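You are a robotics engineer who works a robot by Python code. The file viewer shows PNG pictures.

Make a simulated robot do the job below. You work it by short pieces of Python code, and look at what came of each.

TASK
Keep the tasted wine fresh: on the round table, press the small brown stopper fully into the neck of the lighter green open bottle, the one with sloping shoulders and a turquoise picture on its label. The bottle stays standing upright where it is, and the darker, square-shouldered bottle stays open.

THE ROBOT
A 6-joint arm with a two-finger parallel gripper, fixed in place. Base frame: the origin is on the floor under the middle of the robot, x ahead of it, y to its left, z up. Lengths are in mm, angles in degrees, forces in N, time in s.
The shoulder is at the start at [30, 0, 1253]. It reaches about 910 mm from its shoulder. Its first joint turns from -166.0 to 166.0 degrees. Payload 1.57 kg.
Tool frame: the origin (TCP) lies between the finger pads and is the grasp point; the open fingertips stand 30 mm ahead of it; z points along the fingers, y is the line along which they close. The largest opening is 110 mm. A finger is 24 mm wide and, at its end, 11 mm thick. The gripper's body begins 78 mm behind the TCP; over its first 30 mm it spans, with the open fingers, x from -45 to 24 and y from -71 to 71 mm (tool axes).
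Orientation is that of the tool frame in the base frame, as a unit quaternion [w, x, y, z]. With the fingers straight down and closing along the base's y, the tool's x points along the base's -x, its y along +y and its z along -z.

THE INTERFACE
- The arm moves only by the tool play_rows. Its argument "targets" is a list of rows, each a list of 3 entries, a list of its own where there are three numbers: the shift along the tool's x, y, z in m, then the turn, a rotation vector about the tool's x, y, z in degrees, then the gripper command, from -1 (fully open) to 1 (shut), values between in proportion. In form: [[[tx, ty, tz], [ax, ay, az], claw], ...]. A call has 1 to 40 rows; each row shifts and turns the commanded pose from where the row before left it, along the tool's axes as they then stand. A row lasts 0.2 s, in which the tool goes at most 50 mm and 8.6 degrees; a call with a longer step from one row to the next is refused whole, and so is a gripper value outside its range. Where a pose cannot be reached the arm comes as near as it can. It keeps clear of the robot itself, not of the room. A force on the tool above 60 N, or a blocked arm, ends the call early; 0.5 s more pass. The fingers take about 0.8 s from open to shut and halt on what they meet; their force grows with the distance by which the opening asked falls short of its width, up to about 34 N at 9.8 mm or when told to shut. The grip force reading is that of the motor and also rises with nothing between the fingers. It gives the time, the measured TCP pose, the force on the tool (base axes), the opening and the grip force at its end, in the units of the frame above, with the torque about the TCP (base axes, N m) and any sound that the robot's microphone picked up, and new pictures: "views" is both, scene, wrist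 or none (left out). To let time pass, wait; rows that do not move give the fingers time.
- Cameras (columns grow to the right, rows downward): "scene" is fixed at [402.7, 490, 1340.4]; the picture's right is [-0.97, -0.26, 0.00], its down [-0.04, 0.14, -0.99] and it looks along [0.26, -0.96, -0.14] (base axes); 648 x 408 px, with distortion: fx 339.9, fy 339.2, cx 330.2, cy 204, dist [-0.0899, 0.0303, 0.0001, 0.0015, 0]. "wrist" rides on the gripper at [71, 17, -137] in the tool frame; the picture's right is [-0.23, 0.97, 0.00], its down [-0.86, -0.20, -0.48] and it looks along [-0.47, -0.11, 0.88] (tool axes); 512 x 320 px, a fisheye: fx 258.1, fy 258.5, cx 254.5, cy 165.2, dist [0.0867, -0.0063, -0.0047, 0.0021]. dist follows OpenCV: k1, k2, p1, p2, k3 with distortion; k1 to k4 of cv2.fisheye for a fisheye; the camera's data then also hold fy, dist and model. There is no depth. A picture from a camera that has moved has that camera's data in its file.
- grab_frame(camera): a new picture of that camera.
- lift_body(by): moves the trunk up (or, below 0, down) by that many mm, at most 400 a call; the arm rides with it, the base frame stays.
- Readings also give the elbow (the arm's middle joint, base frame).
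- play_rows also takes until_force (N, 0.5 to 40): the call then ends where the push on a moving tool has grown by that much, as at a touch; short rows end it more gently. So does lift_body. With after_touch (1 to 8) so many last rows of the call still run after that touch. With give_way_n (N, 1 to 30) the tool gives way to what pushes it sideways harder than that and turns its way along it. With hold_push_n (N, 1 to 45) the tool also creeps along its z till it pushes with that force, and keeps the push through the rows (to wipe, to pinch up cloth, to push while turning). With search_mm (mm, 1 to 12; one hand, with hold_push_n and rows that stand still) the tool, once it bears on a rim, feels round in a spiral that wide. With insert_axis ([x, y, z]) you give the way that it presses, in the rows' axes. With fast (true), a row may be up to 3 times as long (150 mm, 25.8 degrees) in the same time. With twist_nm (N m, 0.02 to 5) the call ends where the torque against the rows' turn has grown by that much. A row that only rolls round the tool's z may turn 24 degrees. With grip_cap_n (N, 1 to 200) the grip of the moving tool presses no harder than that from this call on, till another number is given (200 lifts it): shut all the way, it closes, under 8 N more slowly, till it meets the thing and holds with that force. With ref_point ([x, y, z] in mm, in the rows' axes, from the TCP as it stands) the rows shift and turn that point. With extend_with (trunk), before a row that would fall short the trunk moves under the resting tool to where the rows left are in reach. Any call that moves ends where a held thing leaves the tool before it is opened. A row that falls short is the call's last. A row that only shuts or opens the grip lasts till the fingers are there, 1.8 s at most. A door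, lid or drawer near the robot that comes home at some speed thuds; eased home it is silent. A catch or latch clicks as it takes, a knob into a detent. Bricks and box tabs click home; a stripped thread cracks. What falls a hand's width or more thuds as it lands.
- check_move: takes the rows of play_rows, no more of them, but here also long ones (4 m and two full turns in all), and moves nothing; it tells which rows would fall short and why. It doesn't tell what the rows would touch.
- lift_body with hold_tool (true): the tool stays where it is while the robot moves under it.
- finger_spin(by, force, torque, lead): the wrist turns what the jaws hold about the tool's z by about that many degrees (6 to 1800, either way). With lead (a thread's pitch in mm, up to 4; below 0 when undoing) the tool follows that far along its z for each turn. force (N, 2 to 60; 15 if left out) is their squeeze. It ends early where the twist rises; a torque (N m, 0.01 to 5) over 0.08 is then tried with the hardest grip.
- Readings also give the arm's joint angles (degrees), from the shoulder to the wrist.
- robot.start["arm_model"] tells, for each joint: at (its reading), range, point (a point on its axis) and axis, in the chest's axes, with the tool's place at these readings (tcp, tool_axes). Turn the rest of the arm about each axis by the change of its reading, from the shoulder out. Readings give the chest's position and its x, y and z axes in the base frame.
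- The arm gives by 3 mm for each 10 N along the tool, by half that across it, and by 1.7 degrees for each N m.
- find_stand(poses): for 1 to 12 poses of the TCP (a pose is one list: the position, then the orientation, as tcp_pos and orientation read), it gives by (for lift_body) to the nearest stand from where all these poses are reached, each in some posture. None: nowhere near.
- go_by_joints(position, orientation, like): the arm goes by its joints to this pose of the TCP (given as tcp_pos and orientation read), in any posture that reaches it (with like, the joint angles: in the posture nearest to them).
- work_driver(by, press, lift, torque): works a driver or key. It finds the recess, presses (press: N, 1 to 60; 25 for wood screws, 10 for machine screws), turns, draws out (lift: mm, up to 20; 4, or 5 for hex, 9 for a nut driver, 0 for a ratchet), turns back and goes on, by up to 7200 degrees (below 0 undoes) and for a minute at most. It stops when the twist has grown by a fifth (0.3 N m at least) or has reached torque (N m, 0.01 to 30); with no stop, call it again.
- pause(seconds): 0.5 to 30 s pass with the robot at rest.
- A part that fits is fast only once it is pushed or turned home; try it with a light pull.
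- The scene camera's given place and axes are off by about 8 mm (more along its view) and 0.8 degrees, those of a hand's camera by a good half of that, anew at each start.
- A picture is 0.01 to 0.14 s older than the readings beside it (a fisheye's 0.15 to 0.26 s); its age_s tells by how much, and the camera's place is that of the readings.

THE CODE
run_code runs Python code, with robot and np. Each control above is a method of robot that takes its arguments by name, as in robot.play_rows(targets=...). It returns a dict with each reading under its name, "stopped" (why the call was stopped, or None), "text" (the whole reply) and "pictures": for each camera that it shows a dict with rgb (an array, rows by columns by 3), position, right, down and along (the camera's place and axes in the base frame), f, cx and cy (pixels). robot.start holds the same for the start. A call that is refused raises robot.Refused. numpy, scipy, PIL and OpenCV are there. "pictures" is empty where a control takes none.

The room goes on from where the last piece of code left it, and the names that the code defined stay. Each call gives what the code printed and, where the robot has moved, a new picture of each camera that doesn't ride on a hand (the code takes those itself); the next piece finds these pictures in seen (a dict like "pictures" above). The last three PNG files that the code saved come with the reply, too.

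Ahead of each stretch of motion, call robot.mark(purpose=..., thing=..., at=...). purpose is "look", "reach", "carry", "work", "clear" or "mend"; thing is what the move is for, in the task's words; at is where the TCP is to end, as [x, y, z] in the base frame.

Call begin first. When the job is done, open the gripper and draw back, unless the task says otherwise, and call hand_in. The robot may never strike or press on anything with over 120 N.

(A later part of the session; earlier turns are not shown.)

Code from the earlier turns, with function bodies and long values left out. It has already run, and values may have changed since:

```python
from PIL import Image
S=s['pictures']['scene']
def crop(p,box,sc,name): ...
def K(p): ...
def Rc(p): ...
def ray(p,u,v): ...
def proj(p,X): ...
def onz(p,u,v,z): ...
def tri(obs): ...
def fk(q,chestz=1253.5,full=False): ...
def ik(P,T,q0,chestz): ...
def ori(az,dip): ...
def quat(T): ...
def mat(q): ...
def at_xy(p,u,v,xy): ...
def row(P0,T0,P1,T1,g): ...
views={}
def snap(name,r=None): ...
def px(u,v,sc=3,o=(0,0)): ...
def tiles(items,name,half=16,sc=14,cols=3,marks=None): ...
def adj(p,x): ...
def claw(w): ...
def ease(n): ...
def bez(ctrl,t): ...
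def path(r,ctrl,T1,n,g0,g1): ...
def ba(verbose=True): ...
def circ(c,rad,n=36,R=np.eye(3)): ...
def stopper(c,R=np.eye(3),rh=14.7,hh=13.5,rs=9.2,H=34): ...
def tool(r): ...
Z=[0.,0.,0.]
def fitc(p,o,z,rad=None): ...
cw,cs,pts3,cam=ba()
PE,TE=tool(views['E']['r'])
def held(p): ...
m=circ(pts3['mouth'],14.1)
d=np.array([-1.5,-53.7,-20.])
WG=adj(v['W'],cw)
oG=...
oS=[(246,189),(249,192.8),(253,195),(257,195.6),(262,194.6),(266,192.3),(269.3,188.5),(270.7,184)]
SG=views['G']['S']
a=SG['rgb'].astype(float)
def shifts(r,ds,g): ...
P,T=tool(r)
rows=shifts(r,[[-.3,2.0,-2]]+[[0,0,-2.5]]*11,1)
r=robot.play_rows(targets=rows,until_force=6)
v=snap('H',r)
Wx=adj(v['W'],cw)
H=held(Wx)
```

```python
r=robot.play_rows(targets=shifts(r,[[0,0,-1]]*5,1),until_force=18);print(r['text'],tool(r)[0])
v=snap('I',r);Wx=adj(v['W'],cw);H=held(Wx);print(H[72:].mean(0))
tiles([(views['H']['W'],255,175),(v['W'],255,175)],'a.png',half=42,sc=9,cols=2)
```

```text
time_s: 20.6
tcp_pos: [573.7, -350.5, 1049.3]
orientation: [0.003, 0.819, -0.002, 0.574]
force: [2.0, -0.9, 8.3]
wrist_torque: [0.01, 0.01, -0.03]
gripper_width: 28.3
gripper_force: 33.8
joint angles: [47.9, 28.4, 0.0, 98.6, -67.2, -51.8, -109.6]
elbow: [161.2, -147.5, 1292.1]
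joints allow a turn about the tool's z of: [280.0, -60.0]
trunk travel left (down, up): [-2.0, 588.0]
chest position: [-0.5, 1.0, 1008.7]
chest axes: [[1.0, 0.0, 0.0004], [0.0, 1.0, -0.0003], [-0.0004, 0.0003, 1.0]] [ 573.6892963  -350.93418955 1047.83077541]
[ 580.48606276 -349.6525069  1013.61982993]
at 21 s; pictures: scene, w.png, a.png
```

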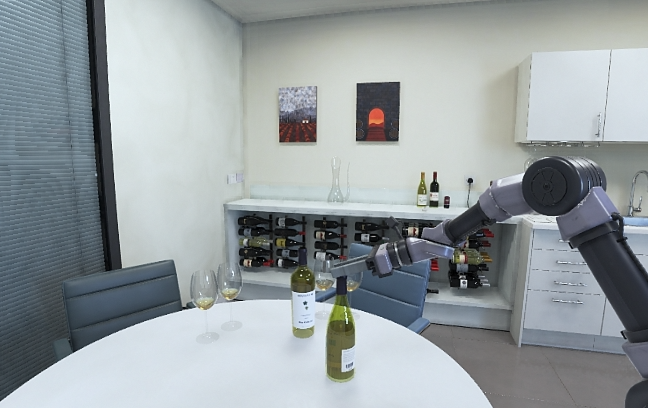

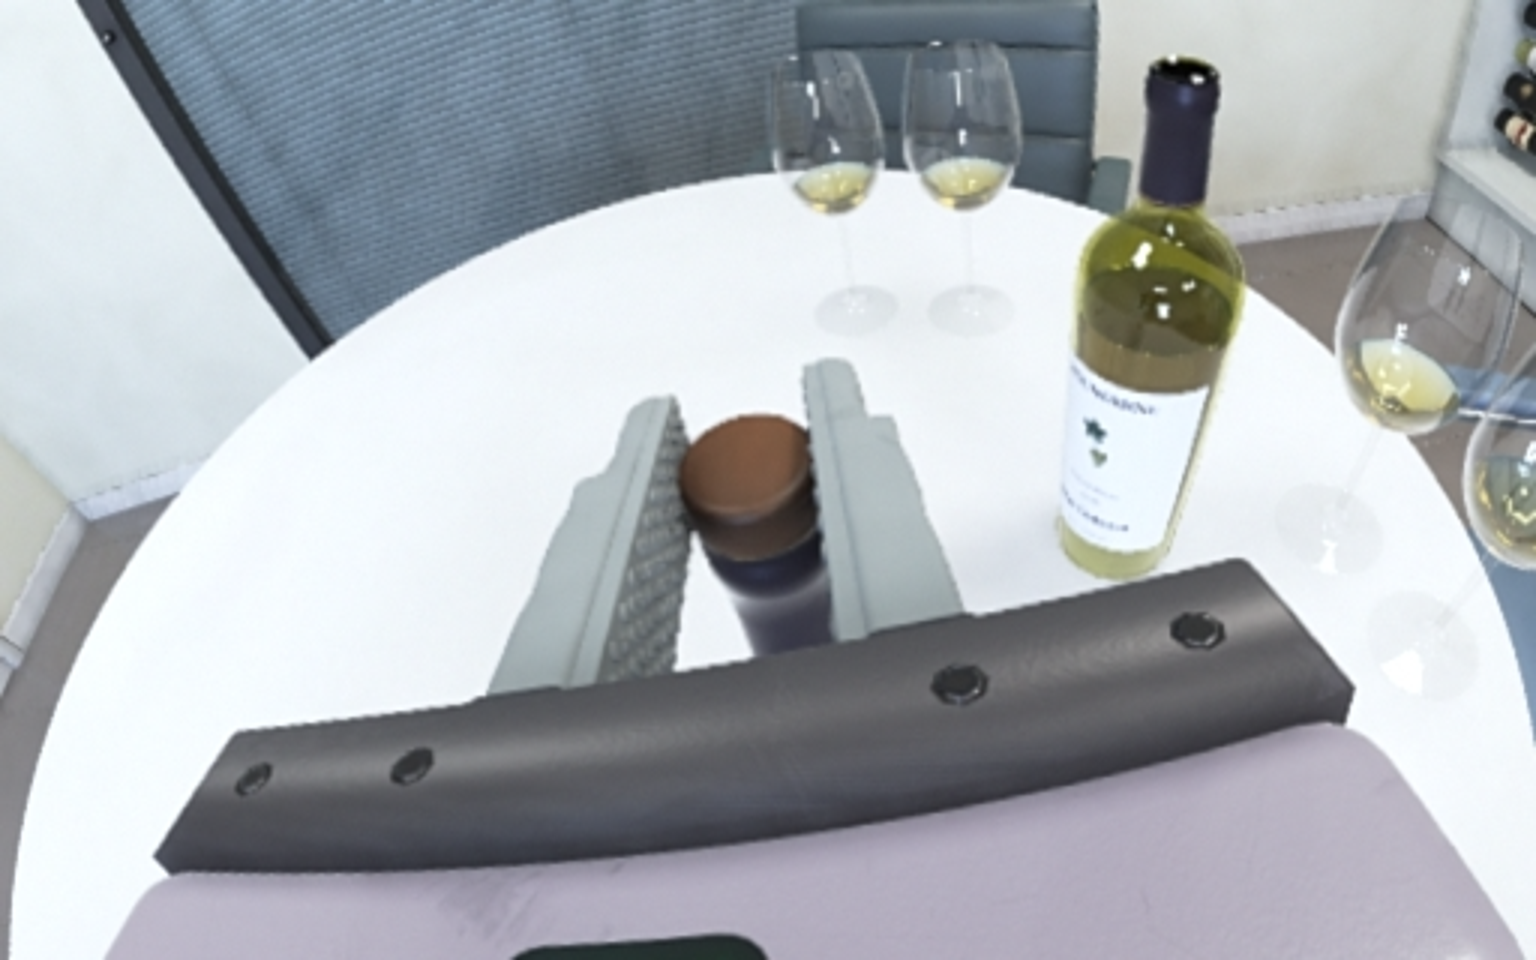

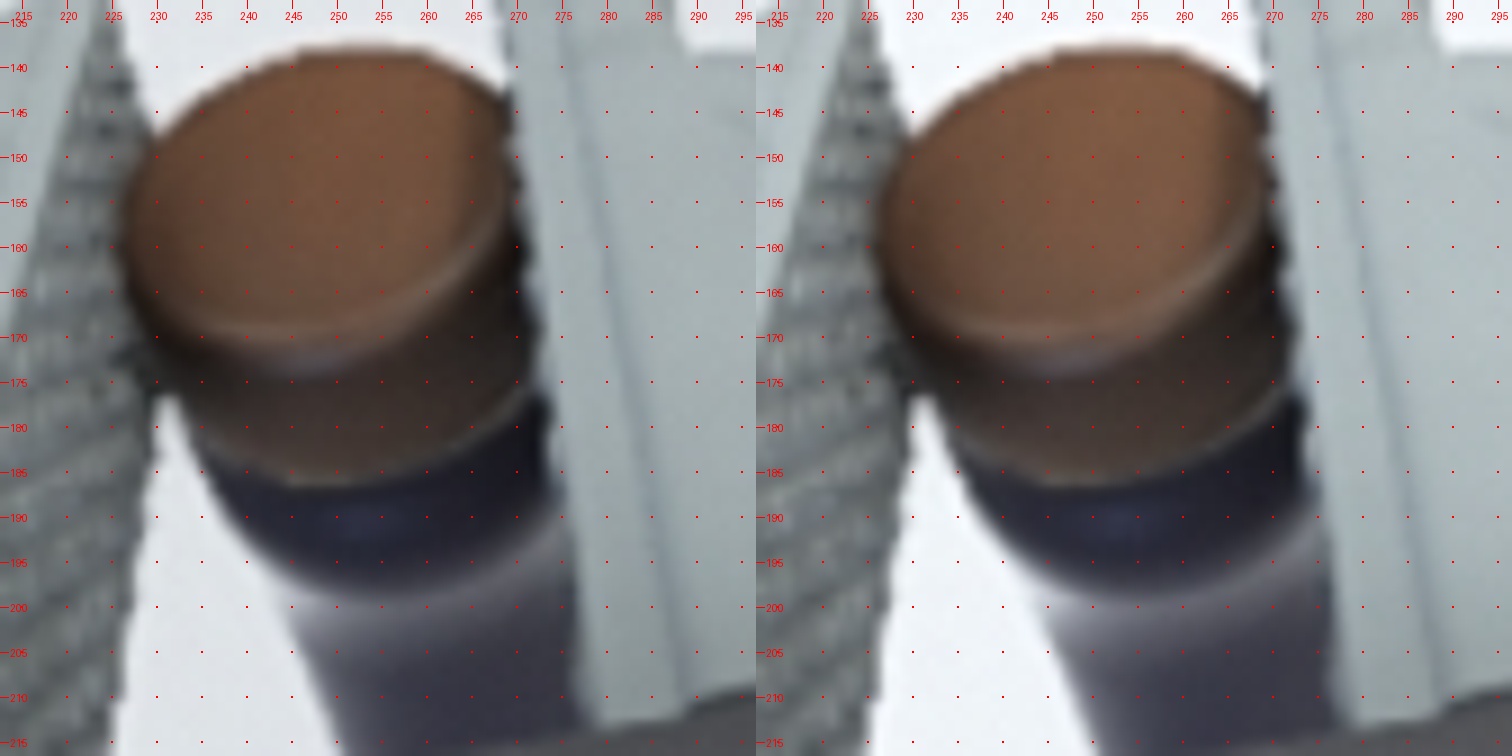

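```python
r=robot.play_rows(targets=shifts(r,[[0,0,2.5],[0,0,2.5],[0,0,0],[0,0,0]],1));print(r['text'],tool(r)[0])
v=snap('J',r)
tiles([(views['I']['W'],255,175),(v['W'],255,175)],'a.png',half=42,sc=9,cols=2)
```

```text
time_s: 21.4
tcp_pos: [574.2, -350.6, 1049.4]
orientation: [0.003, 0.821, -0.002, 0.571]
force: [0.0, 0.5, -6.6]
mean force: [-0.23, -0.14, -5.37]
wrist_torque: [0.02, 0.03, -0.04]
gripper_width: 28.3
gripper_force: 33.6
joint angles: [47.9, 28.2, 0.0, 98.5, -67.9, -51.6, -108.9]
elbow: [164.0, -144.8, 1293.8]
joints allow a turn about the tool's z of: [280.0, -60.0]
trunk travel left (down, up): [-2.0, 588.0]
chest position: [0.3, 0.5, 1008.5]
chest axes: [[1.0, 0.0, -0.0004], [0.0, 1.0, 0.0003], [0.0004, -0.0003, 1.0]] [ 573.20199252 -350.71192216 1048.69595231]
at 21 s; pictures: scene, w.png, a.png
```

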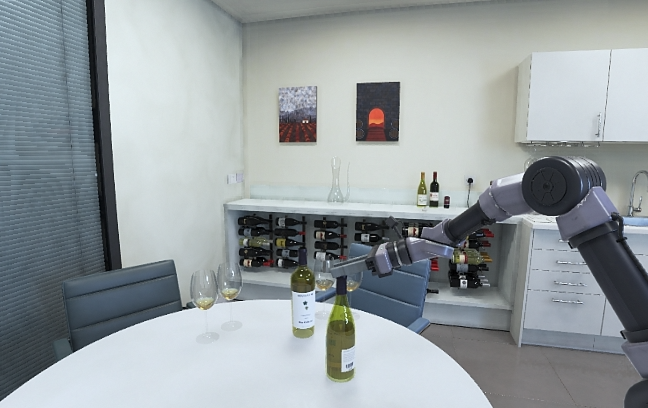

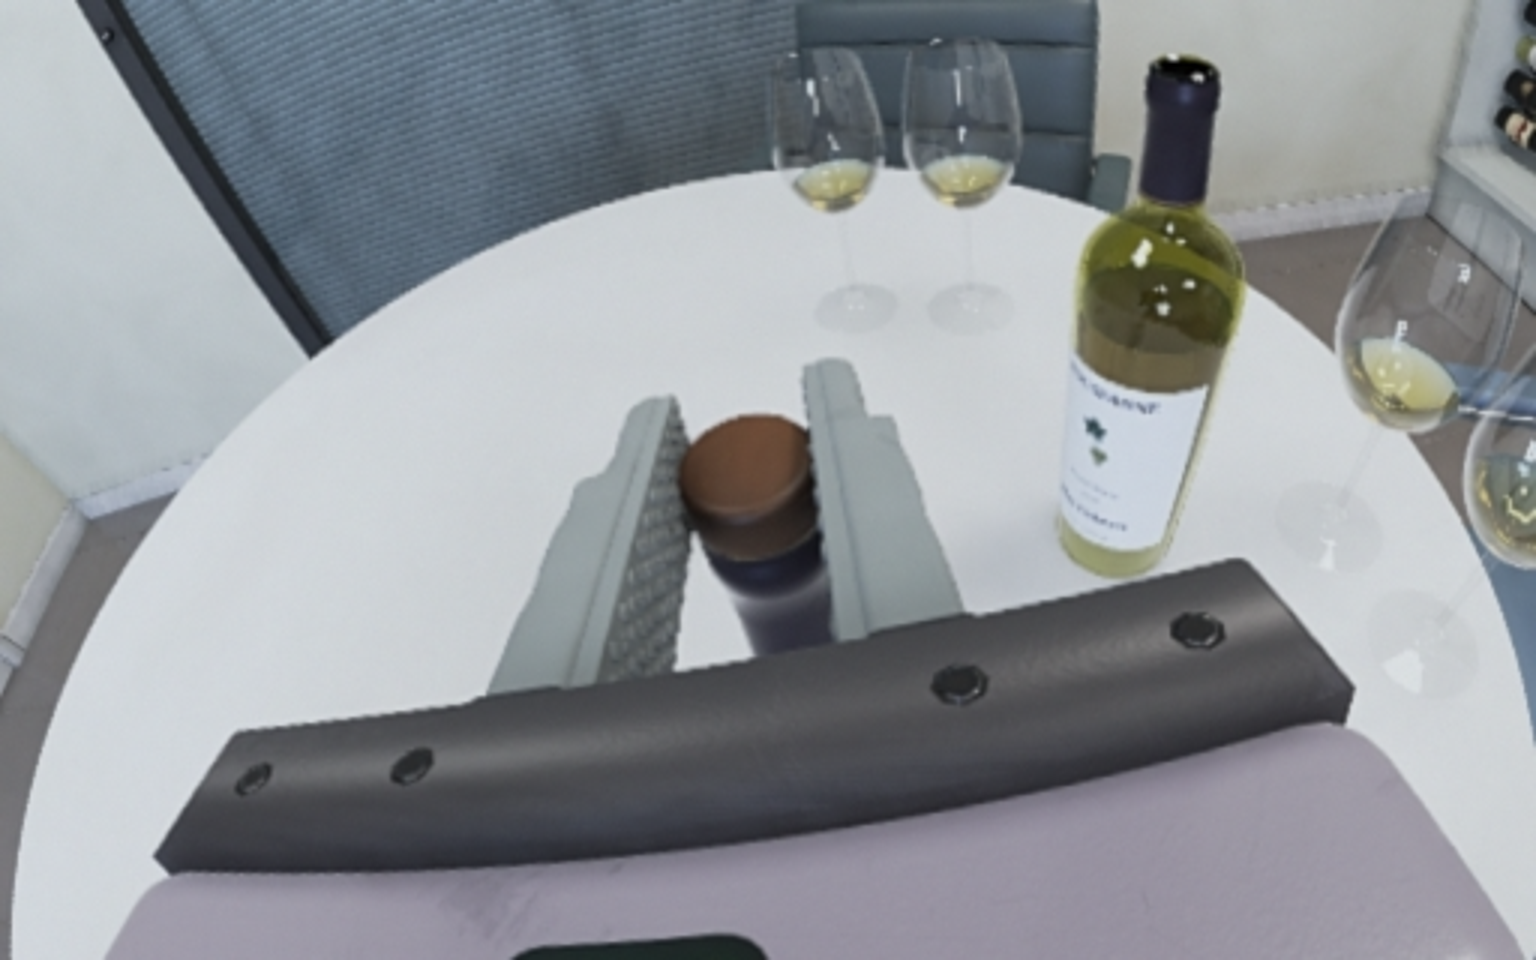

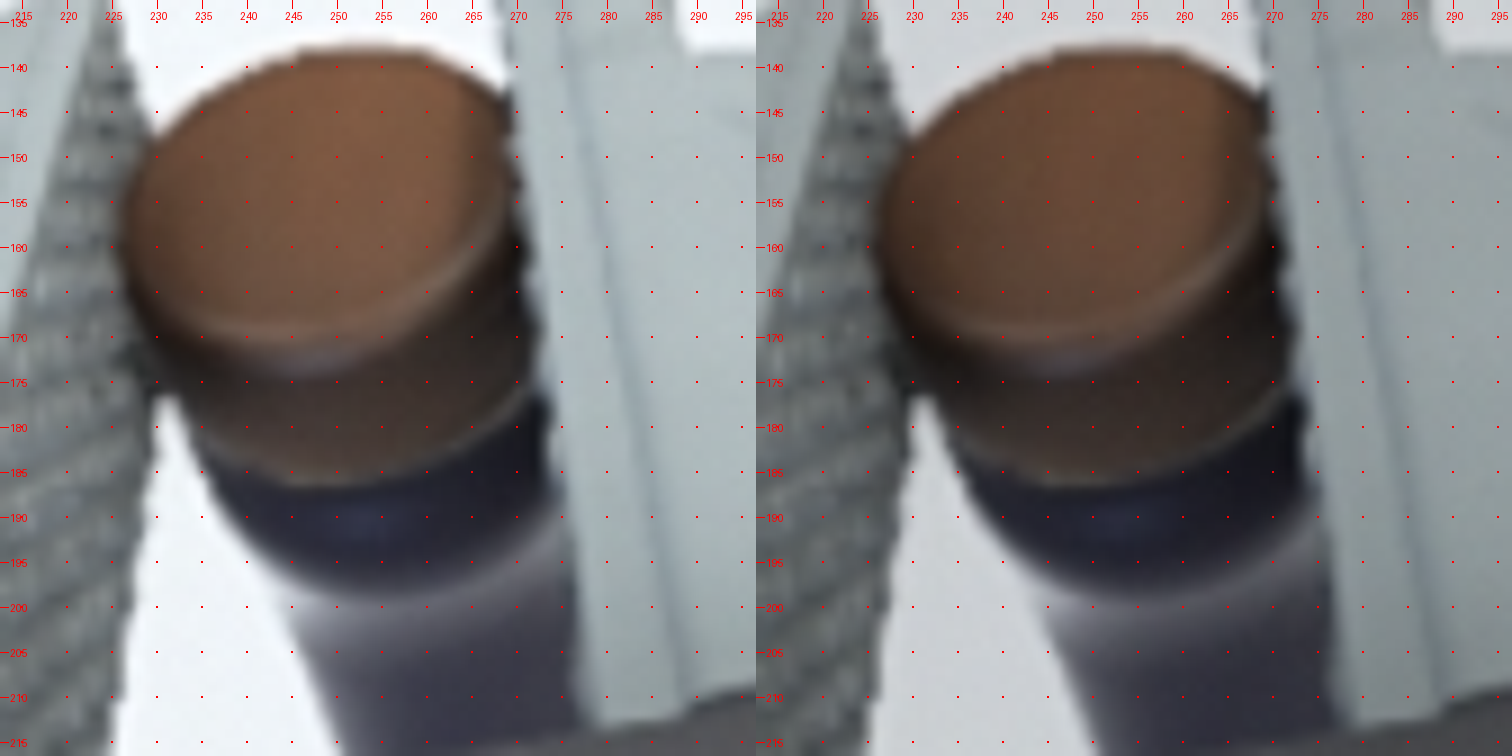

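```python
P,T=tool(r);D=np.array([-65,15,95.])
e=np.diff(np.r_[0,ease(6)])
rows=shifts(r,[[0,0,-2],[0,0,0]]+[D*k for k in e],[1,claw(70)]+list(np.linspace(claw(70),-1,7)[1:]))
c=robot.check_move(targets=rows);print(c['text'])
if 'every row' in c['text']:
    robot.mark(purpose='clear',thing='small brown stopper',at=list(map(float,(P+D).round())))
    r=robot.play_rows(targets=rows);print(r['text'])
    v=snap('K',r)
    tiles([(v['S'],341,275),(S,341,275)],'a.png',half=20,sc=18,cols=2)
    a=Image.fromarray(np.hstack([v['S']['rgb'][230:408,180:380],S['rgb'][230:408,180:380]]));a.resize((a.width*4,a.height*4),Image.BICUBIC).save('b.png')
```

```text
every row is in reach
time_s: 24.0
tcp_pos: [508.5, -334.3, 1143.9]
orientation: [0.005, 0.819, -0.002, 0.574]
force: [-0.1, -0.8, 0.2]
wrist_torque: [-0.01, -0.01, 0.0]
gripper_width: 109.9
gripper_force: 0.0
joint angles: [53.1, 13.6, 0.0, 102.7, -79.0, -56.4, -93.3]
elbow: [100.4, -95.5, 1334.4]
joints allow a turn about the tool's z of: [260.0, -80.0]
trunk travel left (down, up): [-2.0, 588.0]
chest position: [-0.3, 0.8, 1008.6]
chest axes: [[1.0, 0.0, 0.0002], [0.0, 1.0, -0.0001], [-0.0002, 0.0001, 1.0]]
at 24 s; pictures: scene, w.png, a.png, b.png
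```

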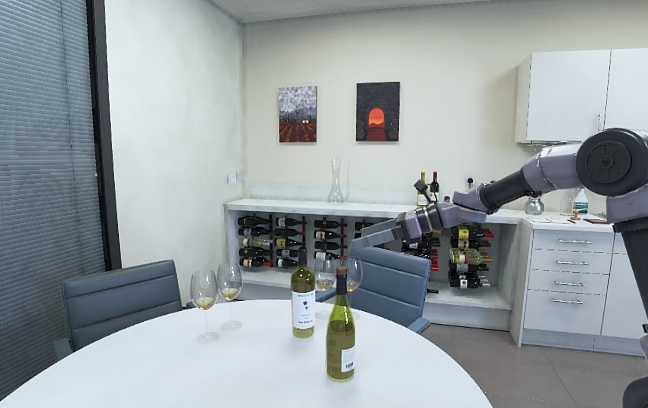

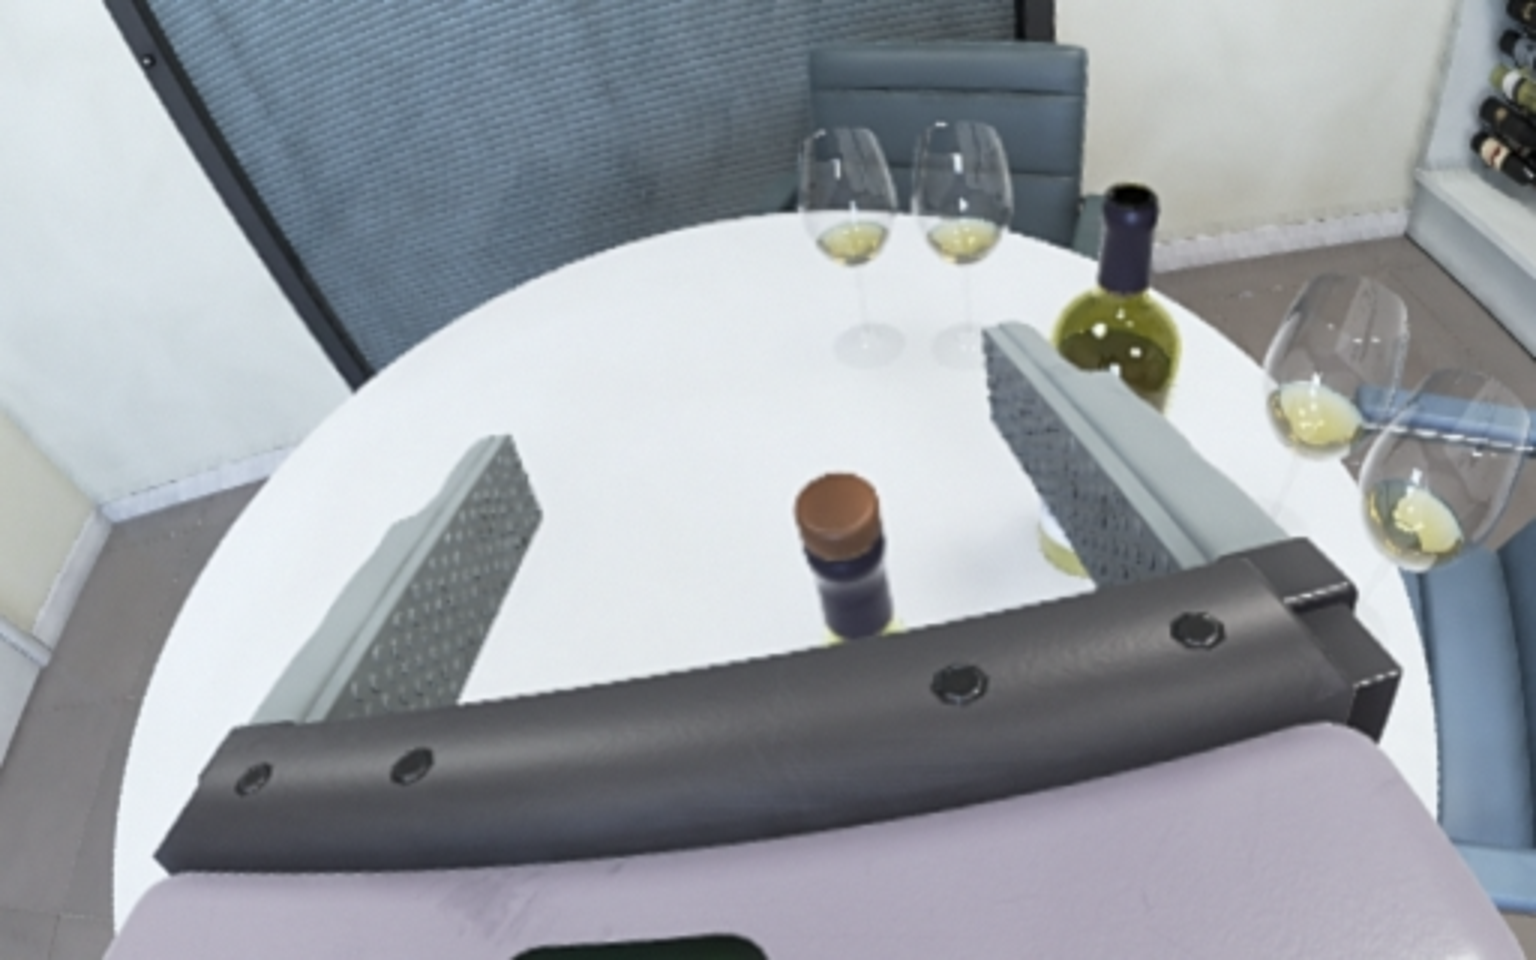

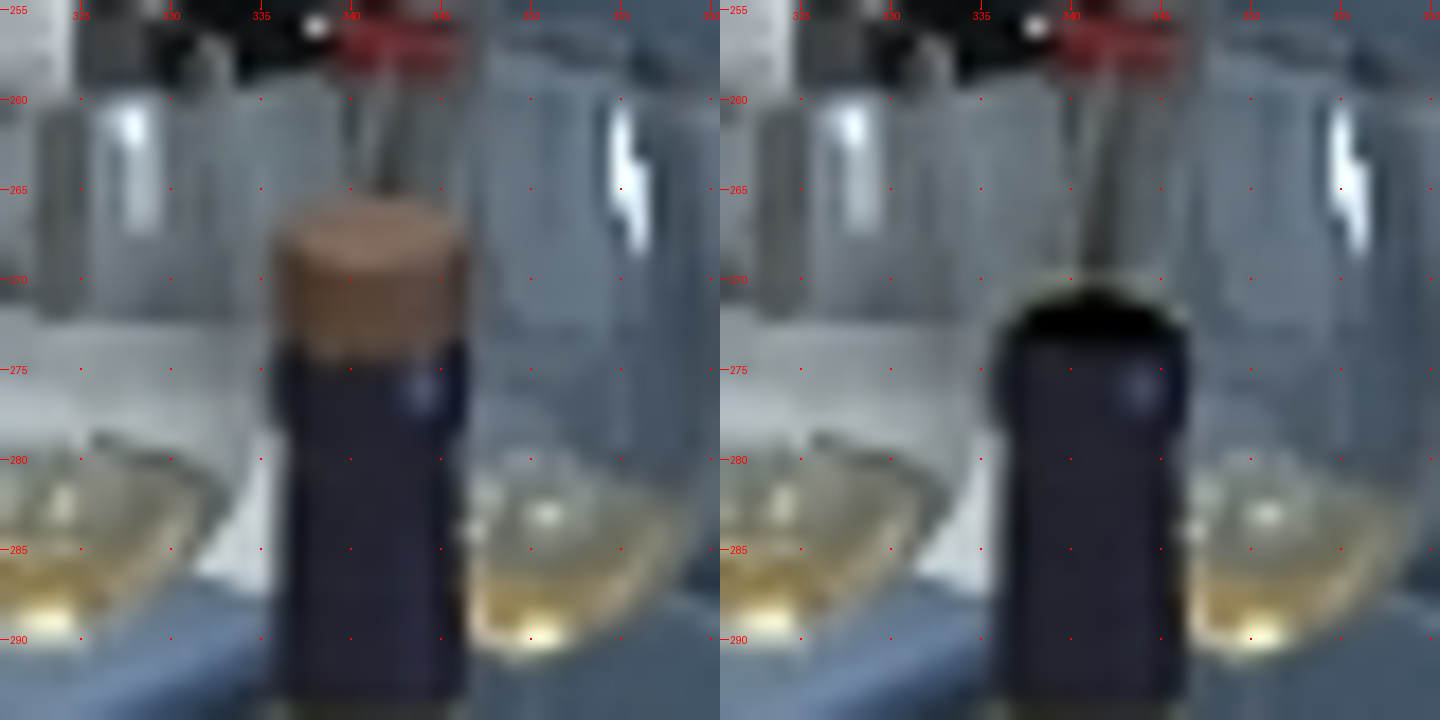

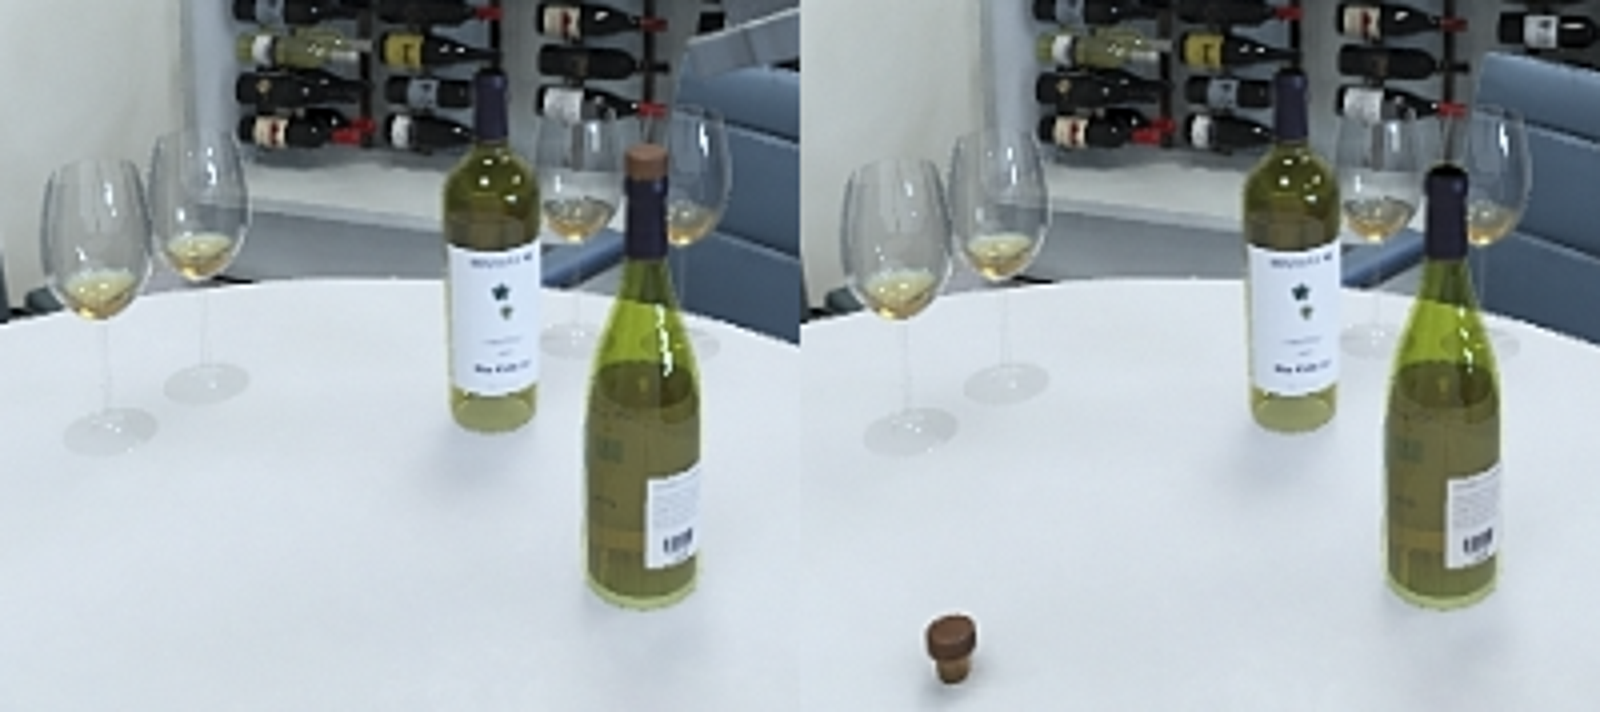

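Request:
hand_in()

```text
Handed in.
```

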